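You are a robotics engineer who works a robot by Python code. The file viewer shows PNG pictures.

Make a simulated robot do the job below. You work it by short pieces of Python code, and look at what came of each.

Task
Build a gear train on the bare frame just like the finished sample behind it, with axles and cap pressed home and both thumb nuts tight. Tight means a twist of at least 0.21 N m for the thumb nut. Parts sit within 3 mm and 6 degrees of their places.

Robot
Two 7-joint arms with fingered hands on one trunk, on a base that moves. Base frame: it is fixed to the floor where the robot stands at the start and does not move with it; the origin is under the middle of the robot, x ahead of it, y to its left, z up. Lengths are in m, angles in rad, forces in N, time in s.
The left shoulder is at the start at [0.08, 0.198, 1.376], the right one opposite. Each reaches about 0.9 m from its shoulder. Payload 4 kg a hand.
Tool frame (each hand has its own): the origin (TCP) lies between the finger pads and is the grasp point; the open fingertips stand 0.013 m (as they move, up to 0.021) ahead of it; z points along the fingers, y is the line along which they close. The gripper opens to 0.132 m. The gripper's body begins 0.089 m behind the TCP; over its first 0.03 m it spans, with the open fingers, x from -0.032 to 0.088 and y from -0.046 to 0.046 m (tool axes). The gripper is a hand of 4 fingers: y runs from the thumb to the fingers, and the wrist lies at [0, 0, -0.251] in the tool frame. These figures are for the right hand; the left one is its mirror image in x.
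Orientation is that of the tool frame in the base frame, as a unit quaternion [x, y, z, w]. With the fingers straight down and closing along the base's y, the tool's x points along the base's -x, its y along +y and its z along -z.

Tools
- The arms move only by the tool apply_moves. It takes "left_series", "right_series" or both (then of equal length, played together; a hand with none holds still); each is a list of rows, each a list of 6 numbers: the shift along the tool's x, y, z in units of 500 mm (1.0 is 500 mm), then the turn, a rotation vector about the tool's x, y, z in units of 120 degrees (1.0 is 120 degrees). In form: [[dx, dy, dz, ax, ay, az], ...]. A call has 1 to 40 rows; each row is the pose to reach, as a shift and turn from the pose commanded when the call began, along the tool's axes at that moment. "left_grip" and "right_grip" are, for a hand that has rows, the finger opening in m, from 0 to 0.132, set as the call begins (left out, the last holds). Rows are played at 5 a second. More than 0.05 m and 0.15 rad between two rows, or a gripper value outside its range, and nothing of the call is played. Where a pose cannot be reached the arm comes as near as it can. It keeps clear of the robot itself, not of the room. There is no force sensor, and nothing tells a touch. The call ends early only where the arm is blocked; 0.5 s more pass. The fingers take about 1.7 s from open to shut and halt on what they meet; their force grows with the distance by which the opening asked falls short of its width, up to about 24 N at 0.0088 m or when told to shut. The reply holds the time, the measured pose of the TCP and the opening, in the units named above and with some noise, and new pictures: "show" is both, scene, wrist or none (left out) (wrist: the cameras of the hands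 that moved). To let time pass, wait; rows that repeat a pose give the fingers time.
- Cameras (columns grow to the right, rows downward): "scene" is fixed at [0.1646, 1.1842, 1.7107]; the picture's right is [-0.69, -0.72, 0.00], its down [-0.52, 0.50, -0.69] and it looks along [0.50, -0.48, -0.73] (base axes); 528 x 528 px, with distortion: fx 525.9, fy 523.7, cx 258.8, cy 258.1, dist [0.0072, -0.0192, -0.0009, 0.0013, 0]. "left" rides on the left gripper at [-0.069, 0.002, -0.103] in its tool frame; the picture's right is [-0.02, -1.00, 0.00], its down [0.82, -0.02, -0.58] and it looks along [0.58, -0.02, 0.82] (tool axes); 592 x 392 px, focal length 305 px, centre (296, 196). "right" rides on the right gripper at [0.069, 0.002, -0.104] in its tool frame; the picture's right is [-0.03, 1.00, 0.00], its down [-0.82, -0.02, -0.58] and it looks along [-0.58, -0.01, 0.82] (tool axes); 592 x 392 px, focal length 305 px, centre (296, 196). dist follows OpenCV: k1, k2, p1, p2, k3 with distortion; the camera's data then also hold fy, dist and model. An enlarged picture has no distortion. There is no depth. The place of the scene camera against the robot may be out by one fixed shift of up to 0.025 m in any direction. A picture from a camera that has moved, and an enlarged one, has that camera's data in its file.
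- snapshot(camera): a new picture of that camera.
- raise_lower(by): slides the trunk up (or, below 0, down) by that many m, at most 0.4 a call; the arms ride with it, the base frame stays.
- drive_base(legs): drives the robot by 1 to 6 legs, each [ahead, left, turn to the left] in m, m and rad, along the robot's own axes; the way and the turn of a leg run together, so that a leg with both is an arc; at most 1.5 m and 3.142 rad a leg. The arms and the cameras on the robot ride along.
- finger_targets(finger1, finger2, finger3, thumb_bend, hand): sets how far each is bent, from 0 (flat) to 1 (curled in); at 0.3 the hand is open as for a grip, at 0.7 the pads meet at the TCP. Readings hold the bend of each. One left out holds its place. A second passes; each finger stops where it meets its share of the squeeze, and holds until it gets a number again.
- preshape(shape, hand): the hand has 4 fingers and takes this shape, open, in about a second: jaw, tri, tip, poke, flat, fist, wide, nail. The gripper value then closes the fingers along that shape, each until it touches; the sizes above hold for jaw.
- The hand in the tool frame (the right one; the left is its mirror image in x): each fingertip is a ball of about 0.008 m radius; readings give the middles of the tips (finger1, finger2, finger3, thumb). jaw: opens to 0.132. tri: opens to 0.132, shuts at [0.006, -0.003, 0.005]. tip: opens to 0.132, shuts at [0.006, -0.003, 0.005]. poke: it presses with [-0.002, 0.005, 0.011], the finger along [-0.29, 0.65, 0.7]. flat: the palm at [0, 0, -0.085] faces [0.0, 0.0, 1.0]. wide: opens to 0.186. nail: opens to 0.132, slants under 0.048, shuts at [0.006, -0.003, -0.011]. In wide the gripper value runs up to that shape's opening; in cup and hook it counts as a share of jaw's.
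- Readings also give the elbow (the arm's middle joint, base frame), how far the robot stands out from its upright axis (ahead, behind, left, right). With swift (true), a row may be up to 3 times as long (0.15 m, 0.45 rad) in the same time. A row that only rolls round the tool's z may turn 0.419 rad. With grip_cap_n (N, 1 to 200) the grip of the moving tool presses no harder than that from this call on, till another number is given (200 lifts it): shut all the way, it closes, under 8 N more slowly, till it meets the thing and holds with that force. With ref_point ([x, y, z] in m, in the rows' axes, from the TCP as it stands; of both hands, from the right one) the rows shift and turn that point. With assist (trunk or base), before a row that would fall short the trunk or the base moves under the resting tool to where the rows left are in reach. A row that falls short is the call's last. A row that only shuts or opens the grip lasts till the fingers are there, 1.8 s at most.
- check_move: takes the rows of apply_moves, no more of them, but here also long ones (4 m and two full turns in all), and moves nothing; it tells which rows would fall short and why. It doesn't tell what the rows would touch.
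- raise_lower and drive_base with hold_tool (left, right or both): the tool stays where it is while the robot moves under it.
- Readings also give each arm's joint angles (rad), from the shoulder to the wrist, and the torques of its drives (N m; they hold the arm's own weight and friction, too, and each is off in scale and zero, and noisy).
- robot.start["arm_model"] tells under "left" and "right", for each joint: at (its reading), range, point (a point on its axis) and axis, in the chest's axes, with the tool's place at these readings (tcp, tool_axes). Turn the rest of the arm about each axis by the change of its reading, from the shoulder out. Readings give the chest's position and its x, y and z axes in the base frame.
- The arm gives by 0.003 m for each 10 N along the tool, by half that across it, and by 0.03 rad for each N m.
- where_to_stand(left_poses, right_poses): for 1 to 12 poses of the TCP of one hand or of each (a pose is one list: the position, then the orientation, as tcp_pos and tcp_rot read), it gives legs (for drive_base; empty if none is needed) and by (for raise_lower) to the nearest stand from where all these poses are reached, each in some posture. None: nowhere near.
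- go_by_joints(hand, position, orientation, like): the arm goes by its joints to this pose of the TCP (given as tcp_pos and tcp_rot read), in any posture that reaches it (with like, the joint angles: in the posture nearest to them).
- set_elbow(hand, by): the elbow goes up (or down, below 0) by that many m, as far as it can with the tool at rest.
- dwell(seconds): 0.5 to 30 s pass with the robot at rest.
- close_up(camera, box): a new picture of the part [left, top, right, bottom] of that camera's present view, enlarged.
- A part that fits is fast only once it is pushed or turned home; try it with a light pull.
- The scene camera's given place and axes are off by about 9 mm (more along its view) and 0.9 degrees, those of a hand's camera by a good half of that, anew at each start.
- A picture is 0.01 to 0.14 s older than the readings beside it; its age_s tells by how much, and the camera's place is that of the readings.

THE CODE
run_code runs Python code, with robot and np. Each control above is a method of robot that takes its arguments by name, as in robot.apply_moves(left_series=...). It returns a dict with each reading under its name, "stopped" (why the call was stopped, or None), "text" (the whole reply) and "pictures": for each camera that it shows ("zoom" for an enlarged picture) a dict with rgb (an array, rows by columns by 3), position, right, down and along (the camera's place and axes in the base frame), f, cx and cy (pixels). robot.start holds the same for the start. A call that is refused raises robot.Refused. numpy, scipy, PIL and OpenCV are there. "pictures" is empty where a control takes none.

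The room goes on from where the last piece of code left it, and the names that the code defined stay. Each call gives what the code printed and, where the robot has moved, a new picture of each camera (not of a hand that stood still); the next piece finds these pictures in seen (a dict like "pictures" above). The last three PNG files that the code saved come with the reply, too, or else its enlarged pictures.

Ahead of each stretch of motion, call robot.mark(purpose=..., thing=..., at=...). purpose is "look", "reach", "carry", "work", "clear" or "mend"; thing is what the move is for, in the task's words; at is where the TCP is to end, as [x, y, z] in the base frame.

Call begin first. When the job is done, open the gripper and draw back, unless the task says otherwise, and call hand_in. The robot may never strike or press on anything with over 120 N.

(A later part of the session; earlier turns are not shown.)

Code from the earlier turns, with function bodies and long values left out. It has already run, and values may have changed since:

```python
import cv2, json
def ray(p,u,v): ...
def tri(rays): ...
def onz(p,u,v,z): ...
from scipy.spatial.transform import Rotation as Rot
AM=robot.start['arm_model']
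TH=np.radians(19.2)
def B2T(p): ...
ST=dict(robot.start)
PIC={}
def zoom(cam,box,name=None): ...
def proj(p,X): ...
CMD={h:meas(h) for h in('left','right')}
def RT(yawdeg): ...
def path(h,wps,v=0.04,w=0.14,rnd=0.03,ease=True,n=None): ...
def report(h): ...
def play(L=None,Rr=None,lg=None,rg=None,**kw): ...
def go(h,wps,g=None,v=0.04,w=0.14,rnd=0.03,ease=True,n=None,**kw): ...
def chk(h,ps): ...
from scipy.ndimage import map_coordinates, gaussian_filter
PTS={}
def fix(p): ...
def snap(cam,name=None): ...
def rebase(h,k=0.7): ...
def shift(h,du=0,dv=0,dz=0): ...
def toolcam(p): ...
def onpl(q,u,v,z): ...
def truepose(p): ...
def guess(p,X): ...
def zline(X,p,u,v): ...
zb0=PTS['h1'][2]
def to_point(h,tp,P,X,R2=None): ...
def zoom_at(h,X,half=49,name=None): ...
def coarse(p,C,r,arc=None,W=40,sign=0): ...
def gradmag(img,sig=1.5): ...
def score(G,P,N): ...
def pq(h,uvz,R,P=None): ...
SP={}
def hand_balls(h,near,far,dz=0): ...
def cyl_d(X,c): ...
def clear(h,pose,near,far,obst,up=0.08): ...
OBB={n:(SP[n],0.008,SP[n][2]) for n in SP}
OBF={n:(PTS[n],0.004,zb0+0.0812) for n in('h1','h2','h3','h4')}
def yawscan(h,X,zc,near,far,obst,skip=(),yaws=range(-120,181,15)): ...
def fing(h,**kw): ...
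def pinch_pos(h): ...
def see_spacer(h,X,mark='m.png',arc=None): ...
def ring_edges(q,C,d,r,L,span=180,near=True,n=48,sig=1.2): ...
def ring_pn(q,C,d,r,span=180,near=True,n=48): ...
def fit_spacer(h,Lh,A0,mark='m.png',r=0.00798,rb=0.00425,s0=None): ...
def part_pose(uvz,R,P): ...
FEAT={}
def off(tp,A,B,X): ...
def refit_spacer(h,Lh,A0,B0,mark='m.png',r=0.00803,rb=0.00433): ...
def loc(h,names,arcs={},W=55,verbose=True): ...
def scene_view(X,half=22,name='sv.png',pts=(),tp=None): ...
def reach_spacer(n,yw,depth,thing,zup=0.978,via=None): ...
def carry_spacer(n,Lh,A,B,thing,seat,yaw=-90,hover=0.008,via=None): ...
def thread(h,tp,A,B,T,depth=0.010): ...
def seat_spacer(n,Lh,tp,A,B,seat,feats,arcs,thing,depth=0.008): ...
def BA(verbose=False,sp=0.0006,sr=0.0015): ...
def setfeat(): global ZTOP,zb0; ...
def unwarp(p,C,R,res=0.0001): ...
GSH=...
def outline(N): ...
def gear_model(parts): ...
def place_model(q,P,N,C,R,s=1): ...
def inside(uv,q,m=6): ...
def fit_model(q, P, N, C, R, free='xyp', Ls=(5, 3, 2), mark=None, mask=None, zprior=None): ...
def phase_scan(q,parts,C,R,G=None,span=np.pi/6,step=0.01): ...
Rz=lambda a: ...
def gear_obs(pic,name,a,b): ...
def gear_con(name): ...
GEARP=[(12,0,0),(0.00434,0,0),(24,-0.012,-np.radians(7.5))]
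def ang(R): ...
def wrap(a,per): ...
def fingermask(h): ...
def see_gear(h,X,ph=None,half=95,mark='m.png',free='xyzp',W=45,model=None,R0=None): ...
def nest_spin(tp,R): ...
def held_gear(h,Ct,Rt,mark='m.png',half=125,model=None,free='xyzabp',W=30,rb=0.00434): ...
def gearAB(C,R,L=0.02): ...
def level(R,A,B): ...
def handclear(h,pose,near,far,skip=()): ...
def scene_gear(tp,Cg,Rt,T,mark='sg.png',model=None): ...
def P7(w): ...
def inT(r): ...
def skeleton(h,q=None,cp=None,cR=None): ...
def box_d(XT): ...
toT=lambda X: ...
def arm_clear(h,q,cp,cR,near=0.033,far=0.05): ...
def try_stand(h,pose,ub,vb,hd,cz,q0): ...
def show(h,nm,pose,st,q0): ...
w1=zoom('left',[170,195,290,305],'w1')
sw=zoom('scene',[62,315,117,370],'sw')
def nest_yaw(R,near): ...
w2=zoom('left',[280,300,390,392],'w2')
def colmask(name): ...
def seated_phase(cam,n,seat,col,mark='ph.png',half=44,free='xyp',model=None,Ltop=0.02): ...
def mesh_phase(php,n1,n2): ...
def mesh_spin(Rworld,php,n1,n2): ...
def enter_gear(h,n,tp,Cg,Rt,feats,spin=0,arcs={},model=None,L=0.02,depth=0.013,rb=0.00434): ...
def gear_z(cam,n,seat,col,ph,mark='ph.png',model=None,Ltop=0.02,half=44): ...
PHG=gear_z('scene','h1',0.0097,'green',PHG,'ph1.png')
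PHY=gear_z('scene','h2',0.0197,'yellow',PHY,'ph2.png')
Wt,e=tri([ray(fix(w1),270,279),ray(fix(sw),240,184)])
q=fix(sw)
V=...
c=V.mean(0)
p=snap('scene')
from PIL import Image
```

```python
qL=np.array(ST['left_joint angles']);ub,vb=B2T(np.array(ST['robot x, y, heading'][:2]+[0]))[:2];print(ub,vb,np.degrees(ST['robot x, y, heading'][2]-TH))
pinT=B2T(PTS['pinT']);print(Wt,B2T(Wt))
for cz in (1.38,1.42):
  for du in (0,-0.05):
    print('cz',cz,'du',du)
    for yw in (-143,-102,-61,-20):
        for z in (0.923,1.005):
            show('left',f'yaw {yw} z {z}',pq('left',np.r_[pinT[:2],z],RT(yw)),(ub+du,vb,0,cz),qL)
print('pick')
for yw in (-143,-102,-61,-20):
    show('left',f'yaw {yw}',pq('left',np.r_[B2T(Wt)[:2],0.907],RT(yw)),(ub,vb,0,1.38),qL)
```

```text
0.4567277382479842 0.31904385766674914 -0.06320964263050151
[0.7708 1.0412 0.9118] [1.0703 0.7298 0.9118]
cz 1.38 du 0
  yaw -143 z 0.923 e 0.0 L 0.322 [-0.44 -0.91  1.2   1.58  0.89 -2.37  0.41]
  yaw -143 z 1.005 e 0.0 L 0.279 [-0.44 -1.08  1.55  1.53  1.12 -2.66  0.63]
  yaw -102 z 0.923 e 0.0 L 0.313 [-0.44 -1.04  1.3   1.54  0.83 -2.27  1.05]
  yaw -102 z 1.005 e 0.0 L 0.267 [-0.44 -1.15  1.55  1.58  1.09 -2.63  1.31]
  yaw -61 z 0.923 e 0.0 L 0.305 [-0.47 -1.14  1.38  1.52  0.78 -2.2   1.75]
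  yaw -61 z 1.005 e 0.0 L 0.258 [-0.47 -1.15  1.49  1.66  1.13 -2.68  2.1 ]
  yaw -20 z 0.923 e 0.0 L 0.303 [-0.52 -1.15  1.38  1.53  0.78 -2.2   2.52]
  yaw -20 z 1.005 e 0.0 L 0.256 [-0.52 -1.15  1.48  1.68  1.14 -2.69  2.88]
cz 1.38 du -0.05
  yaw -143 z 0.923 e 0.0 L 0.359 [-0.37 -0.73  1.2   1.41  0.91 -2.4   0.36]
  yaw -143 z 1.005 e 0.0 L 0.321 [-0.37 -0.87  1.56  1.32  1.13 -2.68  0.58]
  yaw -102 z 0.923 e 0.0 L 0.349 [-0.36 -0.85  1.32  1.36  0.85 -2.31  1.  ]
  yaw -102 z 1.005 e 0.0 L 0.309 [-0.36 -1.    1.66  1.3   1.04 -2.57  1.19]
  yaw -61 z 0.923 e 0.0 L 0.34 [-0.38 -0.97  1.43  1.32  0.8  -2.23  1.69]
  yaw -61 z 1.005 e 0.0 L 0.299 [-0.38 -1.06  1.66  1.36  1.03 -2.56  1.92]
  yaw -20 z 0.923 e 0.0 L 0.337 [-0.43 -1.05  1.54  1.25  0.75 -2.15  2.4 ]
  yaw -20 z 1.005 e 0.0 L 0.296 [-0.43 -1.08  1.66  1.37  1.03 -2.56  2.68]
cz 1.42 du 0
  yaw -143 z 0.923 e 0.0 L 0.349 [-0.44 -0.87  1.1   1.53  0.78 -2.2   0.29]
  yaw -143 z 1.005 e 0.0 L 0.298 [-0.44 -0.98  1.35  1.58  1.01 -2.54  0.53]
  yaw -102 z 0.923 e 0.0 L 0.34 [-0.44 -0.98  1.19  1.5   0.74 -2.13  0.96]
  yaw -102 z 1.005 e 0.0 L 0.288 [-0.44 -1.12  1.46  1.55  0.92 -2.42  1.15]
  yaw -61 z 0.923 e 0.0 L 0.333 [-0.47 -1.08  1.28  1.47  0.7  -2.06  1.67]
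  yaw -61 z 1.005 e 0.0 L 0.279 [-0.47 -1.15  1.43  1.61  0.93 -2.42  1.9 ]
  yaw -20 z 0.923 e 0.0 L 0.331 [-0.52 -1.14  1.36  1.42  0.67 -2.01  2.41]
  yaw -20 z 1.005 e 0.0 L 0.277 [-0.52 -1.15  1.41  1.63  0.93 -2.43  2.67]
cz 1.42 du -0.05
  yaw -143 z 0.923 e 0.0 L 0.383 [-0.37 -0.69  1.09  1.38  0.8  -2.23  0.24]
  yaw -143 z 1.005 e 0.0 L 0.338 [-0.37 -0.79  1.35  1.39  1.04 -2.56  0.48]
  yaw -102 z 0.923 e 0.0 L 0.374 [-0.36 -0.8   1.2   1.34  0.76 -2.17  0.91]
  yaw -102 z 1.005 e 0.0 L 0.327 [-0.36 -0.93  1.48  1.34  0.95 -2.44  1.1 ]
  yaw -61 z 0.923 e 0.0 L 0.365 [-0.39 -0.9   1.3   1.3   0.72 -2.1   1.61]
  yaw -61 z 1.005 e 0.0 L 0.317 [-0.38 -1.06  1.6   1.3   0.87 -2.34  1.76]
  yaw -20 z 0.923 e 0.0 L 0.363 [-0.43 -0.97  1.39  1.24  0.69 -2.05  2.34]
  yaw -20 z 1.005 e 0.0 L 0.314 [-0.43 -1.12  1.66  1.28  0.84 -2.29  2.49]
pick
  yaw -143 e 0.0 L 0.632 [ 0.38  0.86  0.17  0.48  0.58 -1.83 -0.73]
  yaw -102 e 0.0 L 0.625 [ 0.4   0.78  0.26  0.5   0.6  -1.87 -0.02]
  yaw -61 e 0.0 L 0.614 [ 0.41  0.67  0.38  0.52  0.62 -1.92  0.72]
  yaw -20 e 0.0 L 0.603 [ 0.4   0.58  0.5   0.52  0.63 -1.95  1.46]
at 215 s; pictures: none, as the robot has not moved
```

```python
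h='left';rebase(h,1.0)
W=B2T(Wt)
for ywp,yw in ((-102,-102),(-72,-102),(-143,-143),(-61,-61)):
    w0=shift(h,0,0,0.075)
    ps=[w0,pq(h,[W[0],W[1],0.97],RT(ywp)),pq(h,[W[0],W[1],0.906],RT(ywp)),pq(h,[W[0],W[1],0.96],RT(ywp)),pq(h,[0.80,0.5,1.03],RT(yw)),pq(h,[pinT[0],pinT[1],1.025],RT(yw)),pq(h,[pinT[0],pinT[1],1.0],RT(yw)),pq(h,[pinT[0],pinT[1],0.922],RT(yw))]
    print(ywp,yw);chk(h,ps)
for k in ('w1','w2','sw'):
    print(k,PIC[k]['rgb'].shape,PIC[k]['cam'])
im=[np.array(Image.fromarray(PIC[k]['rgb']).resize((int(PIC[k]['rgb'].shape[1]*500/PIC[k]['rgb'].shape[0]),500))) for k in ('w1','w2','sw')]
Image.fromarray(np.hstack(im)).save('w.png')
```

```text
-102 -102
left hand would fall short: row 5, 6, 7, 8 (row 5: the arm would meet the robot's body; short by 0.092 m and 0.0 rad; another posture of the arm reaches the last pose; with assist the robot looks for a place from which the rows are in reach)
left fingertips at the last pose, as now bent (base frame): [[0.608, 0.628, 0.921], [0.644, 0.669, 0.922], [0.497, 0.65, 0.922], [0.54, 0.619, 0.922]]
-72 -102
left hand would fall short: row 5, 6, 7, 8 (row 5: the arm would meet the robot's body; short by 0.09 m and 0.14 rad; another posture of the arm reaches the last pose; with assist the robot looks for a place from which the rows are in reach)
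left fingertips at the last pose, as now bent (base frame): [[0.608, 0.628, 0.921], [0.644, 0.669, 0.922], [0.497, 0.65, 0.922], [0.54, 0.619, 0.922]]
-143 -143
every row is in reach
left fingertips at the last pose, as now bent (base frame): [[0.602, 0.606, 0.921], [0.656, 0.613, 0.922], [0.533, 0.695, 0.922], [0.546, 0.643, 0.922]]
-61 -61
left hand would fall short: row 5, 6, 7, 8 (row 5: the arm would meet the robot's body; short by 0.092 m and 0.0 rad; another posture of the arm reaches the last pose; with assist the robot looks for a place from which the rows are in reach)
left fingertips at the last pose, as now bent (base frame): [[0.597, 0.649, 0.921], [0.597, 0.703, 0.922], [0.499, 0.593, 0.922], [0.552, 0.598, 0.922]]
w1 (392, 592, 3) left
w2 (392, 592, 3) left
sw (528, 528, 3) scene
at 215 s; pictures: scene
```

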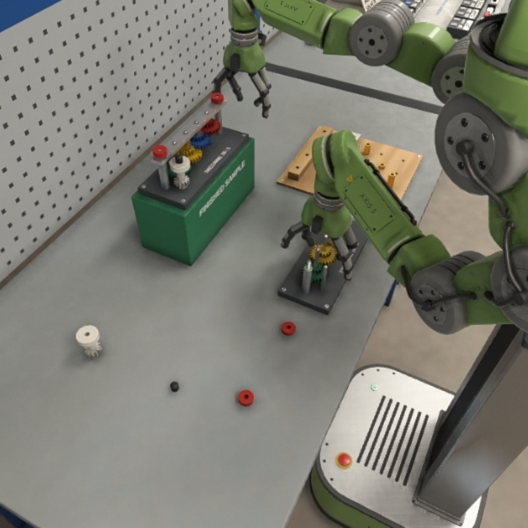

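```python
import os;print(os.getcwd())
for ywp,yw in ((-102,-102),(-120,-120),(-143,-143)):
  for zh in (1.01,1.02):
    w0=shift(h,0,0,0.075)
    ps=[w0,pq(h,[W[0],W[1],0.97],RT(ywp)),pq(h,[W[0],W[1],0.906],RT(ywp)),pq(h,[W[0],W[1],0.96],RT(ywp)),pq(h,[0.88,0.5,1.03],RT(yw)),pq(h,[0.80,0.40,1.03],RT(yw)),pq(h,[pinT[0],pinT[1],zh],RT(yw)),pq(h,[pinT[0],pinT[1],1.0],RT(yw)),pq(h,[pinT[0],pinT[1],0.922],RT(yw))]
    print(ywp,yw,zh);chk(h,ps)
Image.fromarray(np.hstack(im)).save('wpics.png')
```

```text
/workdir/runs/start0
-102 -102 1.01
every row is in reach
left fingertips at the last pose, as now bent (base frame): [[0.608, 0.628, 0.921], [0.644, 0.669, 0.922], [0.497, 0.65, 0.922], [0.54, 0.619, 0.922]]
-102 -102 1.02
every row is in reach
left fingertips at the last pose, as now bent (base frame): [[0.608, 0.628, 0.921], [0.644, 0.669, 0.922], [0.497, 0.65, 0.922], [0.54, 0.619, 0.922]]
-120 -120 1.01
every row is in reach
left fingertips at the last pose, as now bent (base frame): [[0.607, 0.618, 0.921], [0.654, 0.646, 0.922], [0.509, 0.673, 0.922], [0.54, 0.63, 0.922]]
-120 -120 1.02
every row is in reach
left fingertips at the last pose, as now bent (base frame): [[0.607, 0.618, 0.921], [0.654, 0.646, 0.922], [0.509, 0.673, 0.922], [0.54, 0.63, 0.922]]
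-143 -143 1.01
every row is in reach
left fingertips at the last pose, as now bent (base frame): [[0.602, 0.606, 0.921], [0.656, 0.613, 0.922], [0.533, 0.695, 0.922], [0.546, 0.643, 0.922]]
-143 -143 1.02
every row is in reach
left fingertips at the last pose, as now bent (base frame): [[0.602, 0.606, 0.921], [0.656, 0.613, 0.922], [0.533, 0.695, 0.922], [0.546, 0.643, 0.922]]
at 215 s; pictures: scene
```

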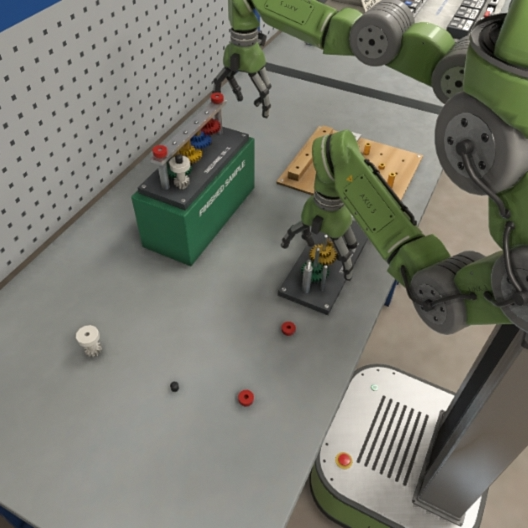

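View /workdir/runs/start0/wpics.png

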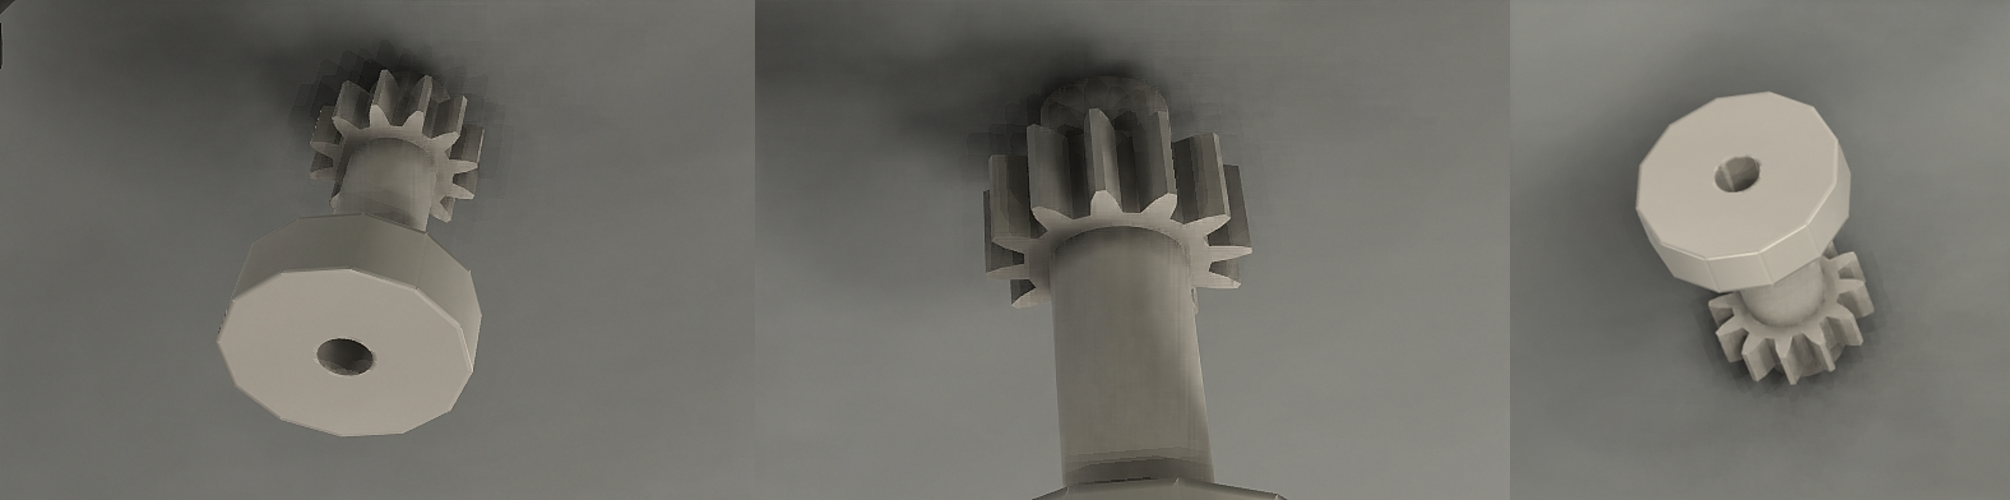

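```python
print('2-finger');print([(y,)+handclear(h,pq(h,np.r_[pinT[:2],0.923],RT(y)),0.032,0.07,skip=('pin',)) for y in range(-150,-55,6)])
P4=np.array([0,0,0.005])
print('4-finger');print([(y,)+handclear(h,pq(h,np.r_[pinT[:2],0.923],RT(y),P4),0.025,0.025,skip=('pin',)) for y in range(-150,-55,6)])
print(GSH)
def poly_model(n,rc,z,ph=0,ts=(0.15,0.3,0.5,0.7,0.85)):
    P=[];N=[]
    for k in range(n):
        a0=ph+2*np.pi*k/n;a1=a0+2*np.pi/n;p0=rc*np.array([np.cos(a0),np.sin(a0)]);p1=rc*np.array([np.cos(a1),np.sin(a1)]);am=(a0+a1)/2
        for t in ts:P.append(np.r_[p0+(p1-p0)*t,z]);N.append([np.cos(am),np.sin(am),0])
    return np.array(P),np.array(N)
def cat(*ms): return np.vstack([m[0] for m in ms]),np.vstack([m[1] for m in ms])
KN=cat(poly_model(12,0.0202,0),gear_model([(0.00434,0,0)]))
for k in ('w1','sw'):
    q=fix(PIC[k]);C,R,s,e=fit_model(q,*KN,Wt,Rz(np.radians(9.9)),'xyps',Ls=(8,5,3,2),mark=k+'a.png');print(k,B2T(C),np.degrees(ang(R)),s,e)
    G=gradmag(q['rgb'],1.0);out=[]
    P,N=gear_model([(12,0,0)])
    for dz in np.arange(-0.046,-0.036,0.0005):
        for ph in np.arange(0,np.pi/6,0.01):
            uv,n=place_model(q,P,N,C+[0,0,dz],Rz(ph));d=q['position']-C;d=d[:2]/np.linalg.norm(d[:2]);m=inside(uv,q)&((P@Rz(ph).T)[:,:2]@d>-0.002);out.append((score(G,uv[m],n[m]),dz,ph))
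    _,dz,ph=max(out);d=q['position']-C;d=d[:2]/np.linalg.norm(d[:2]);m=(P@Rz(ph).T)[:,:2]@d>-0.002
    C2,R2,s2,e=fit_model(q,P[m],N[m],C+[0,0,dz],Rz(ph),'zps',Ls=(3,2),mark=k+'b.png');print(' teeth',C2[2]-C[2],np.degrees(ang(R2)),s2,e)
```

```text
2-finger
[(-150, np.float64(-5.6), 'h1'), (-144, np.float64(-9.9), 'h1'), (-138, np.float64(-14.2), 'h1'), (-132, np.float64(-13.4), 'h1'), (-126, np.float64(-9.0), 'h1'), (-120, np.float64(-4.7), 'h1'), (-114, np.float64(-0.4), 'h1'), (-108, np.float64(3.9), 'h1'), (-102, np.float64(7.8), 'postL'), (-96, np.float64(4.5), 'postL'), (-90, np.float64(1.1), 'postL'), (-84, np.float64(-2.4), 'postL'), (-78, np.float64(-5.8), 'postL'), (-72, np.float64(-9.3), 'postL'), (-66, np.float64(-12.6), 'postL'), (-60, np.float64(-15.8), 'postL')]
4-finger
[(-150, np.float64(-8.5), 'h1'), (-144, np.float64(-4.2), 'h1'), (-138, np.float64(0.2), 'h1'), (-132, np.float64(-0.7), 'h1'), (-126, np.float64(-5.0), 'h1'), (-120, np.float64(-9.3), 'h1'), (-114, np.float64(-13.3), 'h1'), (-108, np.float64(-14.7), 'h1'), (-102, np.float64(-11.3), 'postL'), (-96, np.float64(-14.6), 'postL'), (-90, np.float64(-15.8), 'postL'), (-84, np.float64(-13.8), 'postL'), (-78, np.float64(-11.2), 'postL'), (-72, np.float64(-8.4), 'postL'), (-66, np.float64(-5.1), 'postL'), (-60, np.float64(-1.7), 'postL')]
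{12: {'r0': 0.011, 'r1': 0.0135, 'r2': 0.01565, 'w0': 0.00152, 'w1': 0.00132, 'w2': 0.00045}, 24: {'r0': 0.02455, 'r1': 0.027, 'r2': 0.02925, 'w0': 0.00152, 'w1': 0.0013, 'w2': 0.00045}}
w1 [1.0693 0.7295 0.9118] 11.315475014630742 0.9901620569193157 (0.25, 112, 120)
 teeth -0.043009533347600715 26.291486018865296 1.0016378296779567 (0.26, 63, 66)
sw [1.071  0.7299 0.9118] 11.186895523493286 1.0020843720488073 (0.45, 114, 120)
 teeth -0.04276887802868434 25.995575627569213 1.0097263819911284 (0.34, 56, 65)
at 215 s; pictures: w1b.png, swa.png, swb.png
```

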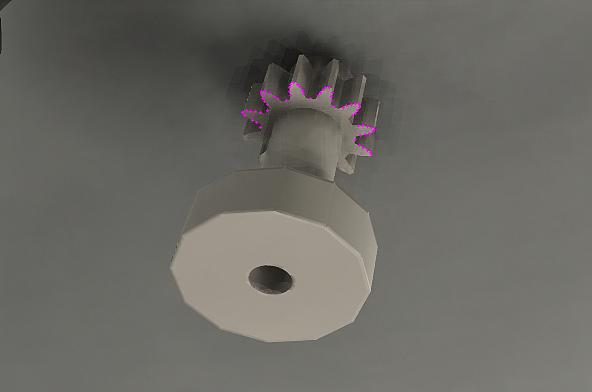

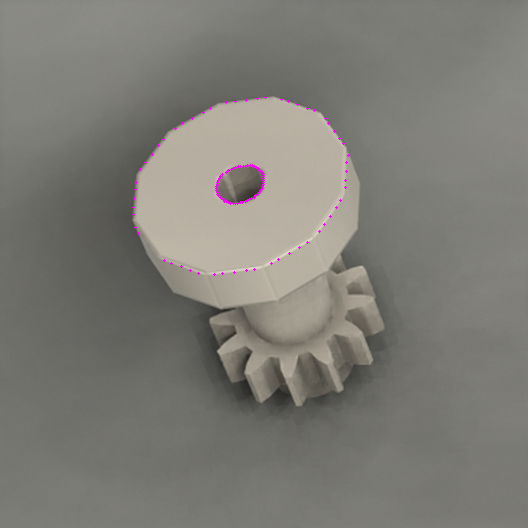

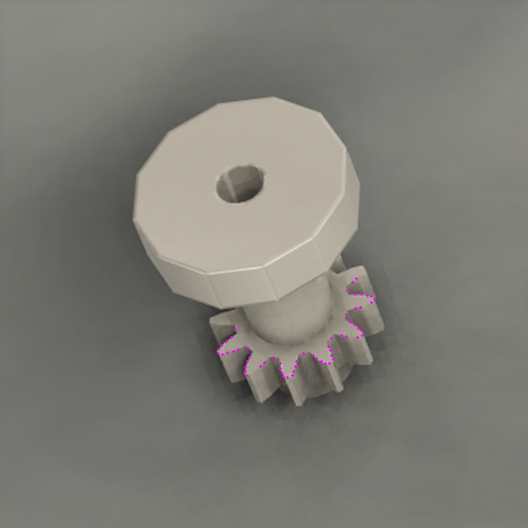

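```python
h='left'
def wmodel(cam_local=None):
    P,N=cat(KN,gear_model([(12,-0.043,np.pi/12)]))
    if cam_local is None: return P,N
    keep=np.ones(len(P),bool)
    for i,p in enumerate(P):
        if p[2]<-0.001:
            t=np.linspace(0.01,1,200)[:,None];X=p+(cam_local-p)*t;r=np.hypot(X[:,0],X[:,1])
            keep[i]=not(((X[:,2]>-0.0112)&(X[:,2]<0)&(r<0.0207))|((X[:,2]<0)&(r<0.0092))).any()
    return P[keep],N[keep]
PHW=np.radians(11.25)
ywp=nest_yaw(Rz(PHW),-85);print(ywp)
W=np.array([1.0703,0.7298,0.9118])
ps=path(h,[shift(h,0,0,0.082),pq(h,[W[0]-0.01,W[1]-0.012,0.99],RT(ywp)),pq(h,[W[0],W[1],0.935],RT(ywp))],rnd=0.03)
print(len(ps));chk(h,ps)
robot.mark(purpose='reach',thing='white pinion',at=pq(h,[W[0],W[1],0.9065],RT(ywp))[0].tolist())
r=play(L=ps)
z=zoom_at(h,Wt-[0,0,0.015],half=100);q=fix(z);uv=coarse(z,Wt,0.00434,None,45);C=onz(q,*uv,Wt[2]);print(B2T(C))
M=wmodel(Rz(PHW).T@(q['position']-C))
C,R,s,e=fit_model(q,*M,C,Rz(PHW),'xyzp',Ls=(6,3,2),mark='m.png');tp=truepose(z);print(B2T(C),np.degrees(ang(R)),e,'in tool',tp[1].T@(C-tp[0]))
```

```text
-82.95
17
every row is in reach
left fingertips at the last pose, as now bent (base frame): [[0.799, 1.057, 0.935], [0.82, 1.107, 0.937], [0.687, 1.041, 0.936], [0.738, 1.026, 0.936]]
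left T [1.0688 0.7487 0.9406] err mm [0.7 1.  0.6] rot [ 0.006 -0.001  0.003] w 0.0549 bend [0.53, 0.3, 0.3, 0.53] q [0.41, 0.656, 0.476, 0.497, 0.651, -1.986, 0.37]
[1.0696 0.7303 0.9118]
[1.0697 0.7299 0.9129] 11.328319961580751 (0.48, 111, 122) in tool [-0.0172 -0.0013  0.0285]
at 220 s; pictures: scene, left, m.png
```

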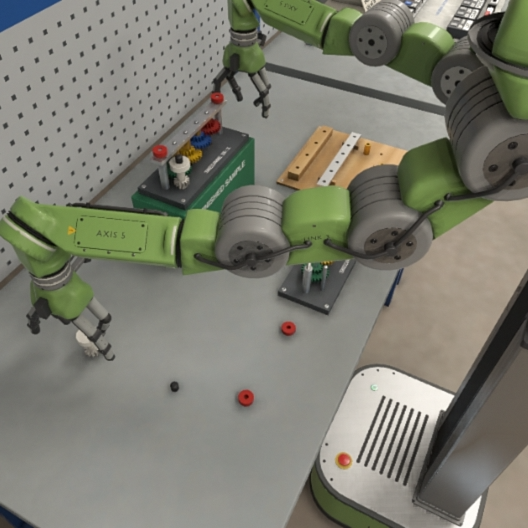

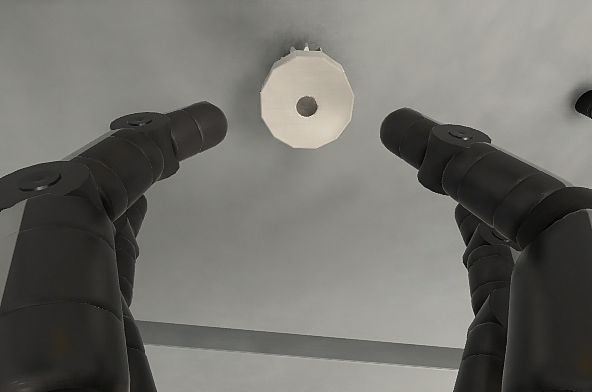

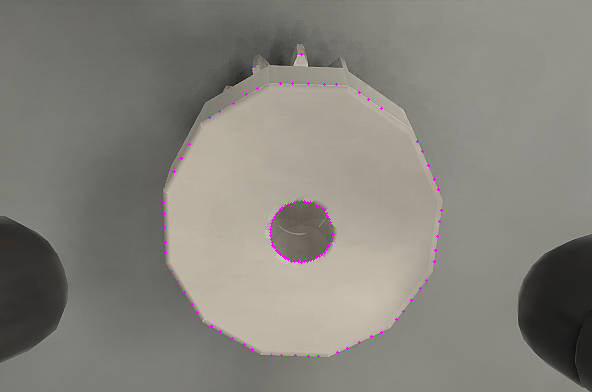

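```python
Cw=onz(q,*proj(q,C)[0],0.9120)
w=to_point(h,tp,np.array([-0.018,0,-0.0003]),Cw,RT(ywp))
r=go(h,[w],v=0.012)
z=zoom_at(h,Cw,half=125);q=fix(z);uv=coarse(z,Cw,0.00434,None,45);C=onz(q,*uv,Cw[2]);M=wmodel(Rz(PHW).T@(q['position']-C))
C,R,s,e=fit_model(q,*M,C,Rz(PHW),'xyps',Ls=(6,3,2),mark='m.png');tp=truepose(z);print(B2T(C),np.degrees(ang(R)),s,e,'in tool',tp[1].T@(C-tp[0]))
print(ST['left_fingertips'])
```

```text
left T [1.0671 0.7489 0.9115] err mm [0.3 0.2 1.2] rot [ 0.003 -0.001  0.002] w 0.0549 bend [0.53, 0.3, 0.3, 0.53] q [0.415, 0.698, 0.382, 0.473, 0.606, -1.885, 0.307]
[1.0697 0.7296 0.912 ] 11.452112795992065 1.0227948325815064 (0.4, 110, 128) in tool [-0.0174  0.0004  0.0015]
[[-0.0181, 0.0361, 0.0047], [0.0184, 0.0744, 0.0057], [0.0186, -0.0738, 0.0048], [-0.0181, -0.0333, 0.0047]]
at 221 s; pictures: scene, left, m.png
```

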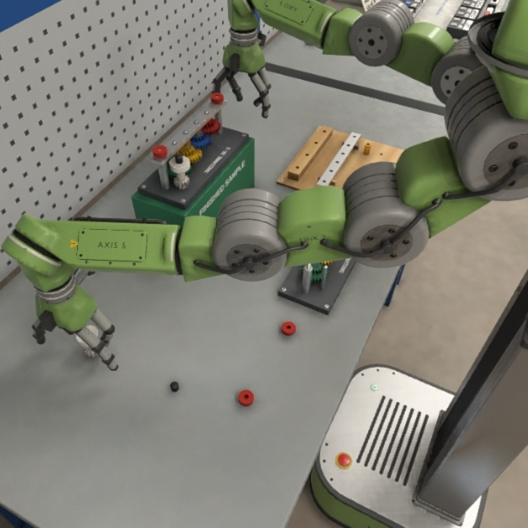

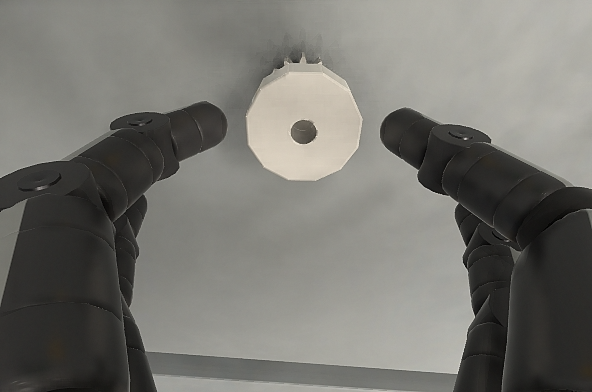

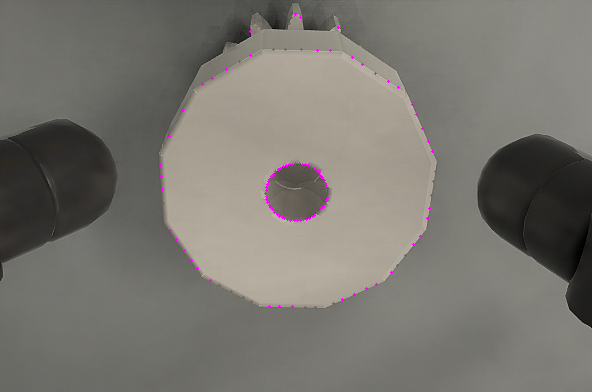

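```python
fing(h,finger1=0.572,thumb_bend=0.586)
fing(h,finger1=0.66)
def held_white(Ct,Rt,mark='m.png',half=125,free='xyp',W=25):
    q0=toolcam(snap(h));c=proj(q0,Ct+[0,0,0.008])[0];z=zoom(h,[c[0]-half,c[1]-half*392/592,c[0]+half,c[1]+half*392/592]);q=toolcam(z);G=gradmag(z['rgb'],1.2)
    uv,n=place_model(q,*KN,Ct,Rt)
    _,du,dv=max((score(G,uv+[a,b],n),a,b) for a in range(-W,W+1) for b in range(-W,W+1));C=onpl(q,*(proj(q,Ct)[0]+[du,dv]),Ct[2])
    C,R,s,e=fit_model(q,*KN,C,Rt,free,Ls=(5,3,2),mark=mark)
    print('held at',C,'tilt',np.degrees(-R[:2,2]).round(1),'phase',np.degrees(ang(R)).round(1),s,e);return C,R,z
Cg=tp[1].T@(C-tp[0]);Rt=tp[1].T@R
Cg,Rt,z=held_white(Cg,Rt,free='xyps')
```

```text
left tips [[-0.0179, 0.0296, 0.0049], [0.0184, 0.0744, 0.0057], [0.0186, -0.0738, 0.0048], [-0.0181, -0.0268, 0.0043]] [0.57, 0.3, 0.3, 0.58] 222.2
left tips [[-0.0185, 0.0234, 0.0076], [0.0184, 0.0744, 0.0057], [0.0186, -0.0738, 0.0048], [-0.0181, -0.0268, 0.0043]] [0.61, 0.3, 0.3, 0.58] 223.5
held at [-0.0175 -0.0033  0.0015] tilt [0.2 0.1] phase 105.1 1.026384809053377 (0.49, 105, 120)
at 223 s; pictures: scene, left, m.png
```

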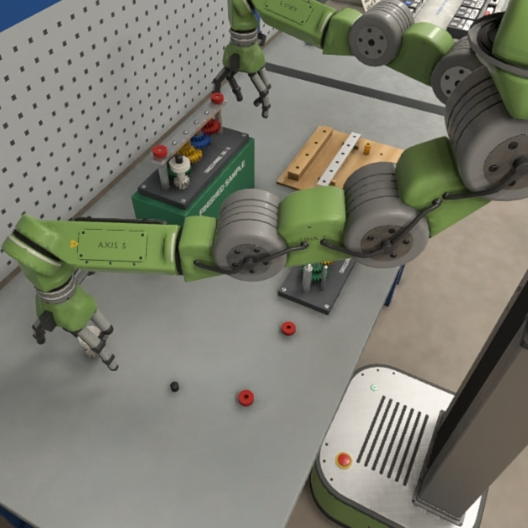

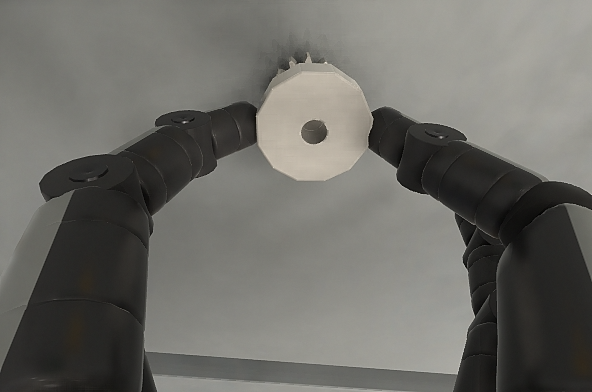

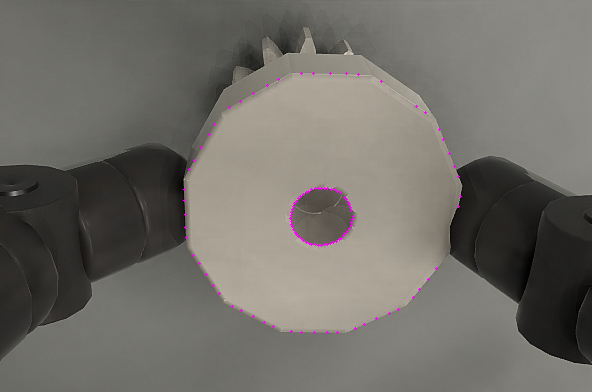

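```python
r=robot.snapshot(camera='left');print({k:v for k,v in r.items() if k not in('pictures',)})
KN=cat(poly_model(12,0.0207,0),gear_model([(0.00434,0,0)]))
z=zoom_at(h,Cw+[0,0,-0.012],half=100);q=toolcam(z)
Image.fromarray(z['rgb']).resize((1184,784),Image.BICUBIC).save('m2.png')
z2=zoom_at('scene',Cw-[0,0,0.025],44);Image.fromarray(z2['rgb']).save('s2.png')
```

```text
{'stopped': None, 'text': 'taken', 'taken': ''}
at 223 s; pictures: m2.png, s2.png
```

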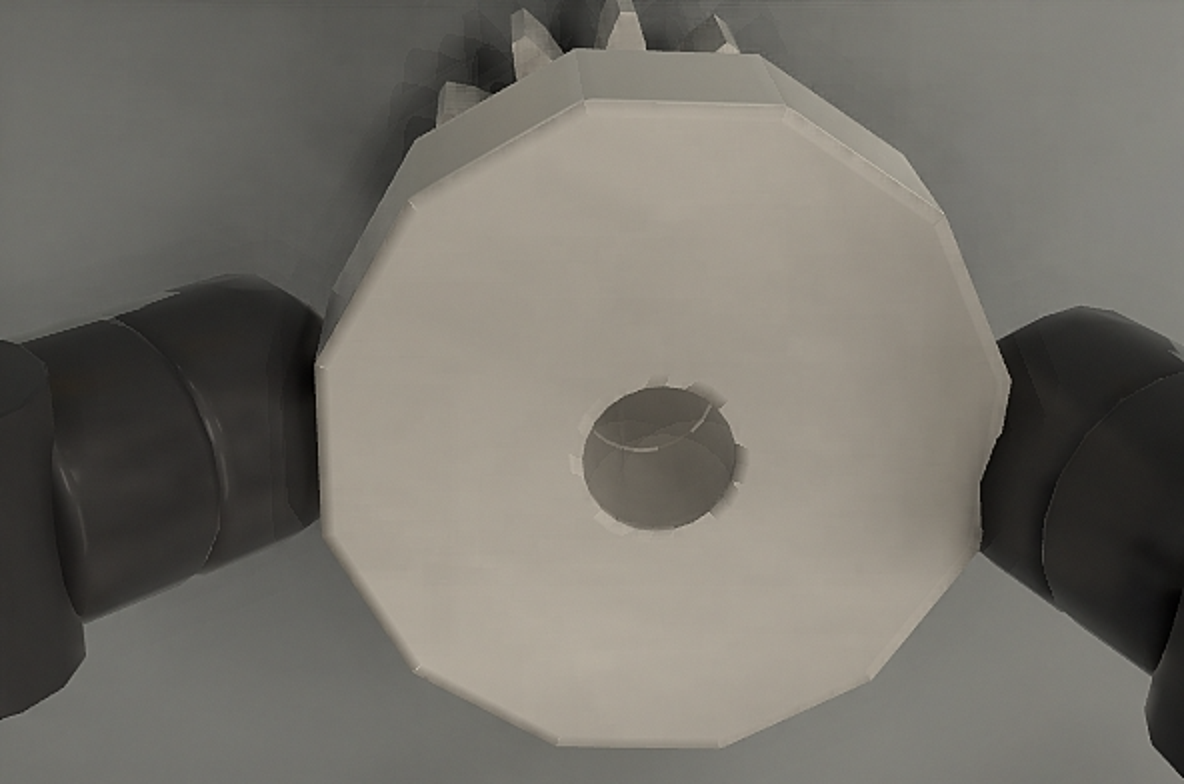

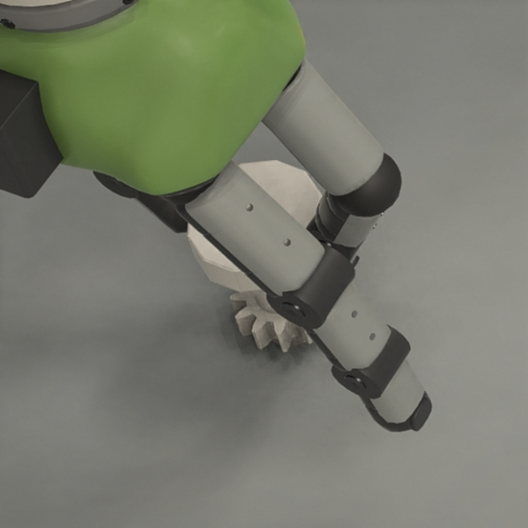

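```python
robot.mark(purpose='carry',thing='white pinion',at=pq(h,np.r_[pinT[:2],0.923],RT(-102))[0].tolist())
r=go(h,[shift(h,0,0,0.02)],v=0.01)
print(ST['left_fingertips'])
Cg,Rt,z=held_white(Cg,Rt,free='xyzabp')
tp=truepose(z);X=tp[0]+tp[1]@Cg;print(B2T(X))
z2=zoom_at('scene',X-[0,0,0.025],44);Image.fromarray(z2['rgb']).save('s2.png')
```

```text
left T [1.0662 0.7503 0.9306] err mm [-0.6  1.6  0.3] rot [ 0.003 -0.001  0.002] w 0.0347 bend [0.59, 0.3, 0.3, 0.58] q [0.417, 0.667, 0.454, 0.483, 0.641, -1.955, 0.342]
[[-0.0182, 0.025, 0.0076], [0.0184, 0.0744, 0.0057], [0.0186, -0.0738, 0.0048], [-0.0181, -0.0256, 0.0036]]
held at [-0.0176 -0.0005  0.0011] tilt [ 0.7 -1.2] phase 105.6 1.0 (0.5, 73, 120)
[1.0681 0.7313 0.9295]
at 225 s; pictures: scene, left, m.png, s2.png
```

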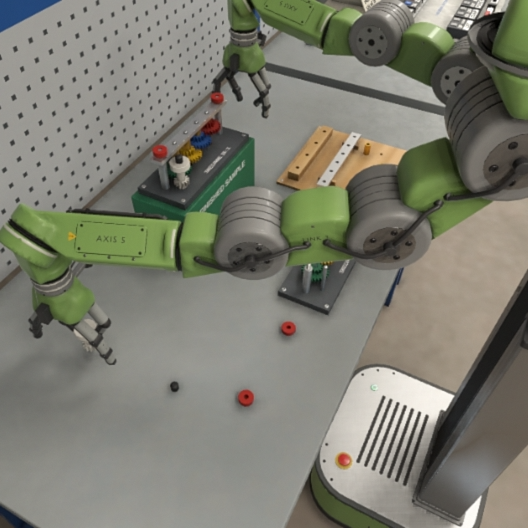

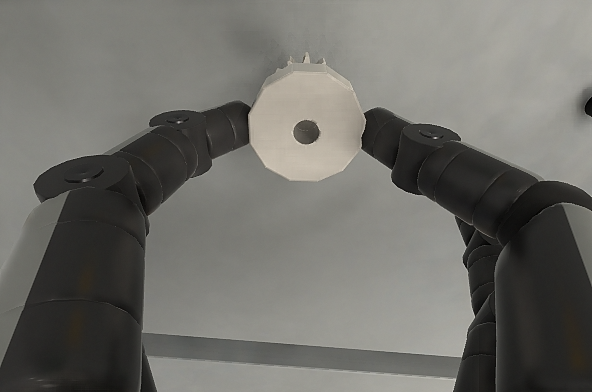

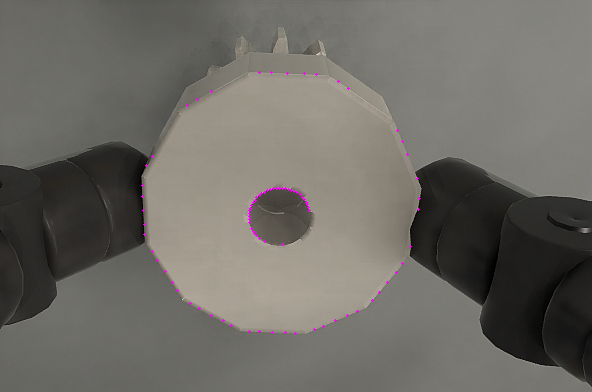

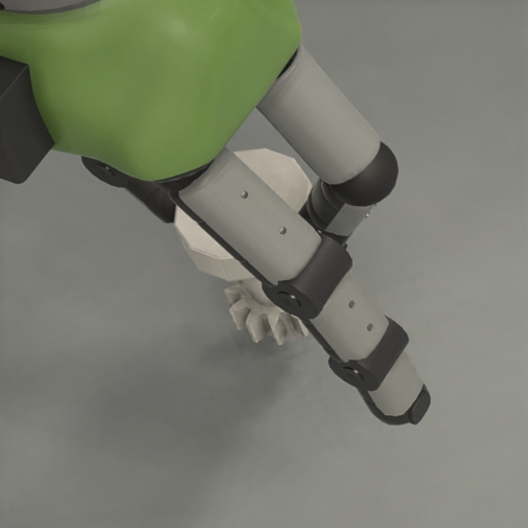

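```python
def tilt_to(R,d):
    c=np.cross(R[:,2],d/np.linalg.norm(d));n=np.linalg.norm(c);return Rot.from_rotvec(c/n*np.arcsin(n) if n>1e-9 else np.zeros(3)).as_matrix()@R
def held_white2(Ct,Rt,mark='m.png',W=25,half=90):
    q0=toolcam(snap(h));c=proj(q0,Ct+[0,0,0.012])[0];z=zoom(h,[c[0]-half*1.25,c[1]-half*1.25*392/592,c[0]+half*1.25,c[1]+half*1.25*392/592]);q=toolcam(z);G=gradmag(z['rgb'],1.2)
    uv,n=place_model(q,*KN,Ct,Rt)
    _,du,dv=max((score(G,uv+[a,b],n),a,b) for a in range(-W,W+1) for b in range(-W,W+1));C=onpl(q,*(proj(q,Ct)[0]+[du,dv]),Ct[2])
    C,R,s,e=fit_model(q,*KN,C,Rt,'xyzp',Ls=(5,3,2),mark=mark)
    P,N=wmodel(R.T@(q['position']-C));m=P[:,2]<-0.01;P=P[m];N=N[m];D=C-0.043*R[:,2]
    z2=zoom(h,np.r_[proj(q0,D+[-0.013,0,0])[0]-[49,49*392/592],proj(q0,D+[-0.013,0,0])[0]+[49,49*392/592]]);q2=toolcam(z2);G=gradmag(z2['rgb'],1.2);uv,n=place_model(q2,P,N,C,R)
    _,du,dv=max((score(G,uv+[a,b],n),a,b) for a in range(-W,W+1) for b in range(-W,W+1));D2=onpl(q2,*(proj(q2,D)[0]+[du,dv]),D[2])
    D2,_,_,e2=fit_model(q2,P+[0,0,0.043],N,D2,R,'xy',Ls=(4,3),mark='m2.png');R=tilt_to(R,C-D2)
    print('held at',C.round(4),'tilt',np.degrees(-R[:2,2]).round(2),'phase',np.degrees(ang(R)).round(1),e,e2);return C,R
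Cg,Rt=held_white2(Cg,Rt)
Cg,Rt=held_white2(Cg,Rt)
def scene_white(tp,Cg,Rt,mark='sg.png'):
    C=tp[0]+tp[1]@Cg;R=tp[1]@Rt;z=zoom_at('scene',C-[0,0,0.03],44);q=fix(z);P,N=wmodel(R.T@(q['position']-C));m=P[:,2]<-0.01
    def mk(q,uv):
        im=gaussian_filter(q['rgb'].astype(float),(1,1,0));k=(im[...,0]-im[...,2]>14)&(im[...,0]>im[...,1]+3);k=cv2.dilate(k.astype(np.uint8),np.ones((7,7),np.uint8));return k[np.clip(uv[:,1].astype(int),0,527),np.clip(uv[:,0].astype(int),0,527)]>0
    G=gradmag(z['rgb'],1.2)
    out=[]
    for mm,nm in((~m,'knob'),(m,'teeth')):
        uv,n=place_model(q,P[mm],N[mm],C,R);k=mk(q,uv)
        _,du,dv=max((score(G,uv[k]+[a,b],n[k]),a,b) for a in range(-8,9) for b in range(-8,9));C1=onz(q,*(proj(q,C)[0]+[du,dv]),C[2])
        C2,_,_,e=fit_model(q,P[mm],N[mm],C1,R,'xy',Ls=(3,2),mark=nm+mark,mask=mk);print(nm,'scene shift',((B2T(C2)-B2T(C))*1000).round(1),e)
scene_white(tp,Cg,Rt)
```

```text
held at [-0.0176 -0.0005  0.0011] tilt [-0.5  -0.51] phase 105.7 (0.49, 79, 120) (0.42, 4, 5)
held at [-0.0178 -0.0006  0.0006] tilt [-0.39 -0.4 ] phase 105.2 (0.85, 71, 120) (0.75, 5, 10)
knob scene shift [ 2.6 -1.6  0. ] (0.33, 20, 120)
teeth scene shift [ 3.2 -1.8  0. ] (0.42, 39, 81)
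at 225 s; pictures: m2.png, knobsg.png, teethsg.png
```

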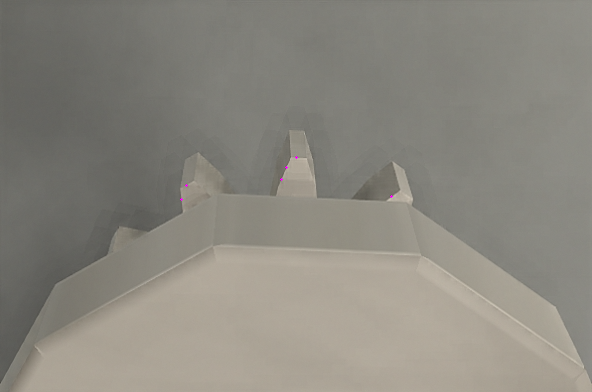

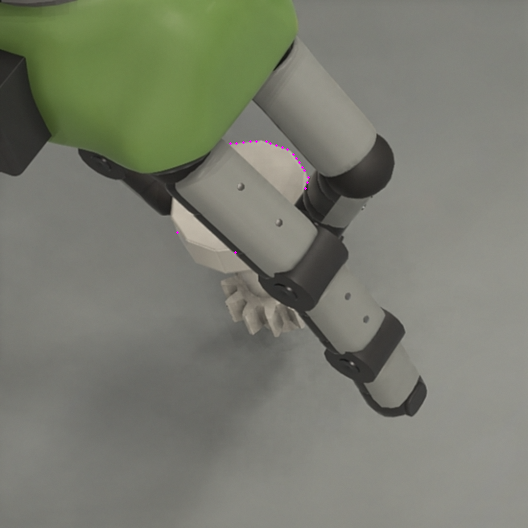

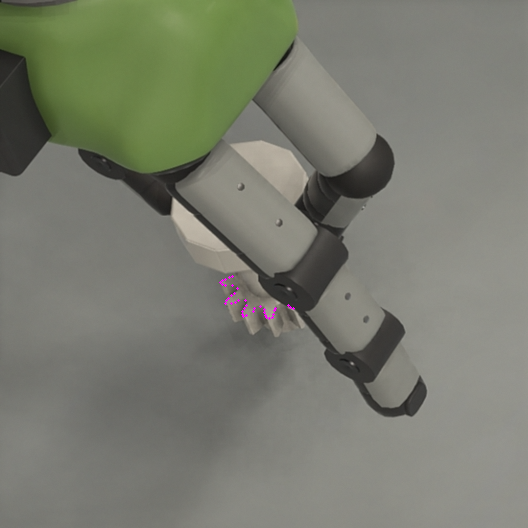

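```python
LW=0.0605
def wAB(Cg,Rt): return Cg,Cg-LW*Rt[:,2]
def white_phase(phg):
    d=PTS['pinT']-PTS['h1'];al=np.arctan2(d[1],d[0]);gap_=wrap(phg-np.pi/24+np.pi/24-al,np.pi/12)
    return al+np.pi-2*gap_+np.pi/12   # knob vertex phase
A,B=wAB(Cg,Rt);R1=level(RT(-102),A,B);sp=wrap(white_phase(PHG)-ang(R1@Rt),np.pi/6);print(np.degrees(sp));R1=Rz(sp)@R1
ps=path(h,[part_pose([W[0]-0.03,W[1]-0.04,0.91],CMD[h][1],B),part_pose([0.88,0.50,0.975],R1,B),part_pose([0.80,0.405,0.975],R1,B),part_pose([pinT[0],pinT[1],0.975],R1,B),part_pose([pinT[0],pinT[1],0.947],R1,B)],v=0.035,rnd=0.03)
print(len(ps));chk(h,ps)
print([tuple(B2T(p+R@B).round(3)) for p,R in ps])
```

```text
-0.08132032271349364
17
every row is in reach
left fingertips at the last pose, as now bent (base frame): [[0.6, 0.627, 1.001], [0.644, 0.668, 1.004], [0.498, 0.65, 1.003], [0.551, 0.62, 1.004]]
[(np.float64(1.062), np.float64(0.722), np.float64(0.878)), (np.float64(1.05), np.float64(0.704), np.float64(0.895)), (np.float64(1.033), np.float64(0.681), np.float64(0.912)), (np.float64(1.012), np.float64(0.656), np.float64(0.922)), (np.float64(0.991), np.float64(0.631), np.float64(0.93)), (np.float64(0.969), np.float64(0.606), np.float64(0.939)), (np.float64(0.948), np.float64(0.58), np.float64(0.947)), (np.float64(0.927), np.float64(0.555), np.float64(0.956)), (np.float64(0.906), np.float64(0.53), np.float64(0.965)), (np.float64(0.884), np.float64(0.505), np.float64(0.972)), (np.float64(0.863), np.float64(0.479), np.float64(0.975)), (np.float64(0.841), np.float64(0.454), np.float64(0.975)), (np.float64(0.819), np.float64(0.428), np.float64(0.975)), (np.float64(0.793), np.float64(0.407), np.float64(0.975)), (np.float64(0.76), np.float64(0.401), np.float64(0.974)), (np.float64(0.748), np.float64(0.4), np.float64(0.957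)), (np.float64(0.748), np.float64(0.4), np.float64(0.947))]
at 225 s; pictures: scene
```

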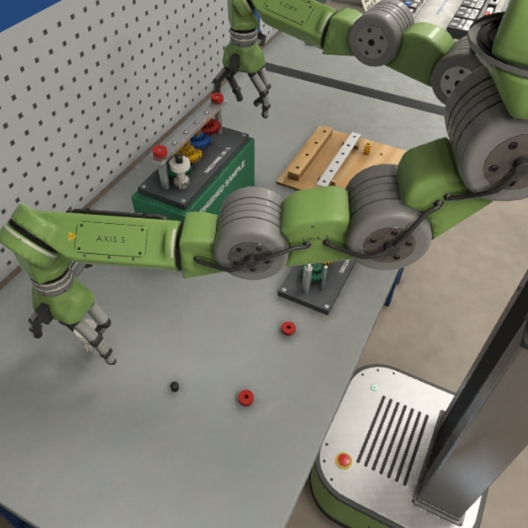

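```python
ps=path(h,[part_pose([W[0]-0.03,W[1]-0.04,0.91],CMD[h][1],B),part_pose([0.88,0.50,0.975],R1,B),part_pose([0.80,0.405,0.975],R1,B),part_pose([pinT[0],pinT[1],0.975],R1,B),part_pose([pinT[0],pinT[1],0.947],R1,B)],v=0.03,rnd=0.03)
r=play(L=ps)
Cg,Rt=held_white2(Cg,Rt);A,B=wAB(Cg,Rt)
p=snap(h);im=np.ascontiguousarray(p['rgb']).copy()
for n in('top1','top2','top3','top4','studL','studR','pin'):print(n,guess(p,FEAT[n][0]).round())
scene_view(PTS['pinT']+[0,0,0.01],half=44);
```

```text
left T [0.7525 0.4171 1.0082] err mm [ 0.2  0.1 -0. ] rot [0.001 0.004 0.007] w 0.0344 bend [0.59, 0.3, 0.3, 0.58] q [-0.442, -1.141, 1.515, 1.611, 1.065, -2.615, 1.307]
held at [-0.0178 -0.0003  0.0009] tilt [-2.81 -0.56] phase 106.4 (0.6, 82, 120) (0.65, 5, 10)
top1 [232.  35.]
top2 [199. -80.]
top3 [ 150. -253.]
top4 [  68. -539.]
studL [256. 136.]
studR [ -222. -1494.]
pin [304.  81.]
at 230 s; pictures: scene, left, m.png, m2.png, sv.png
```

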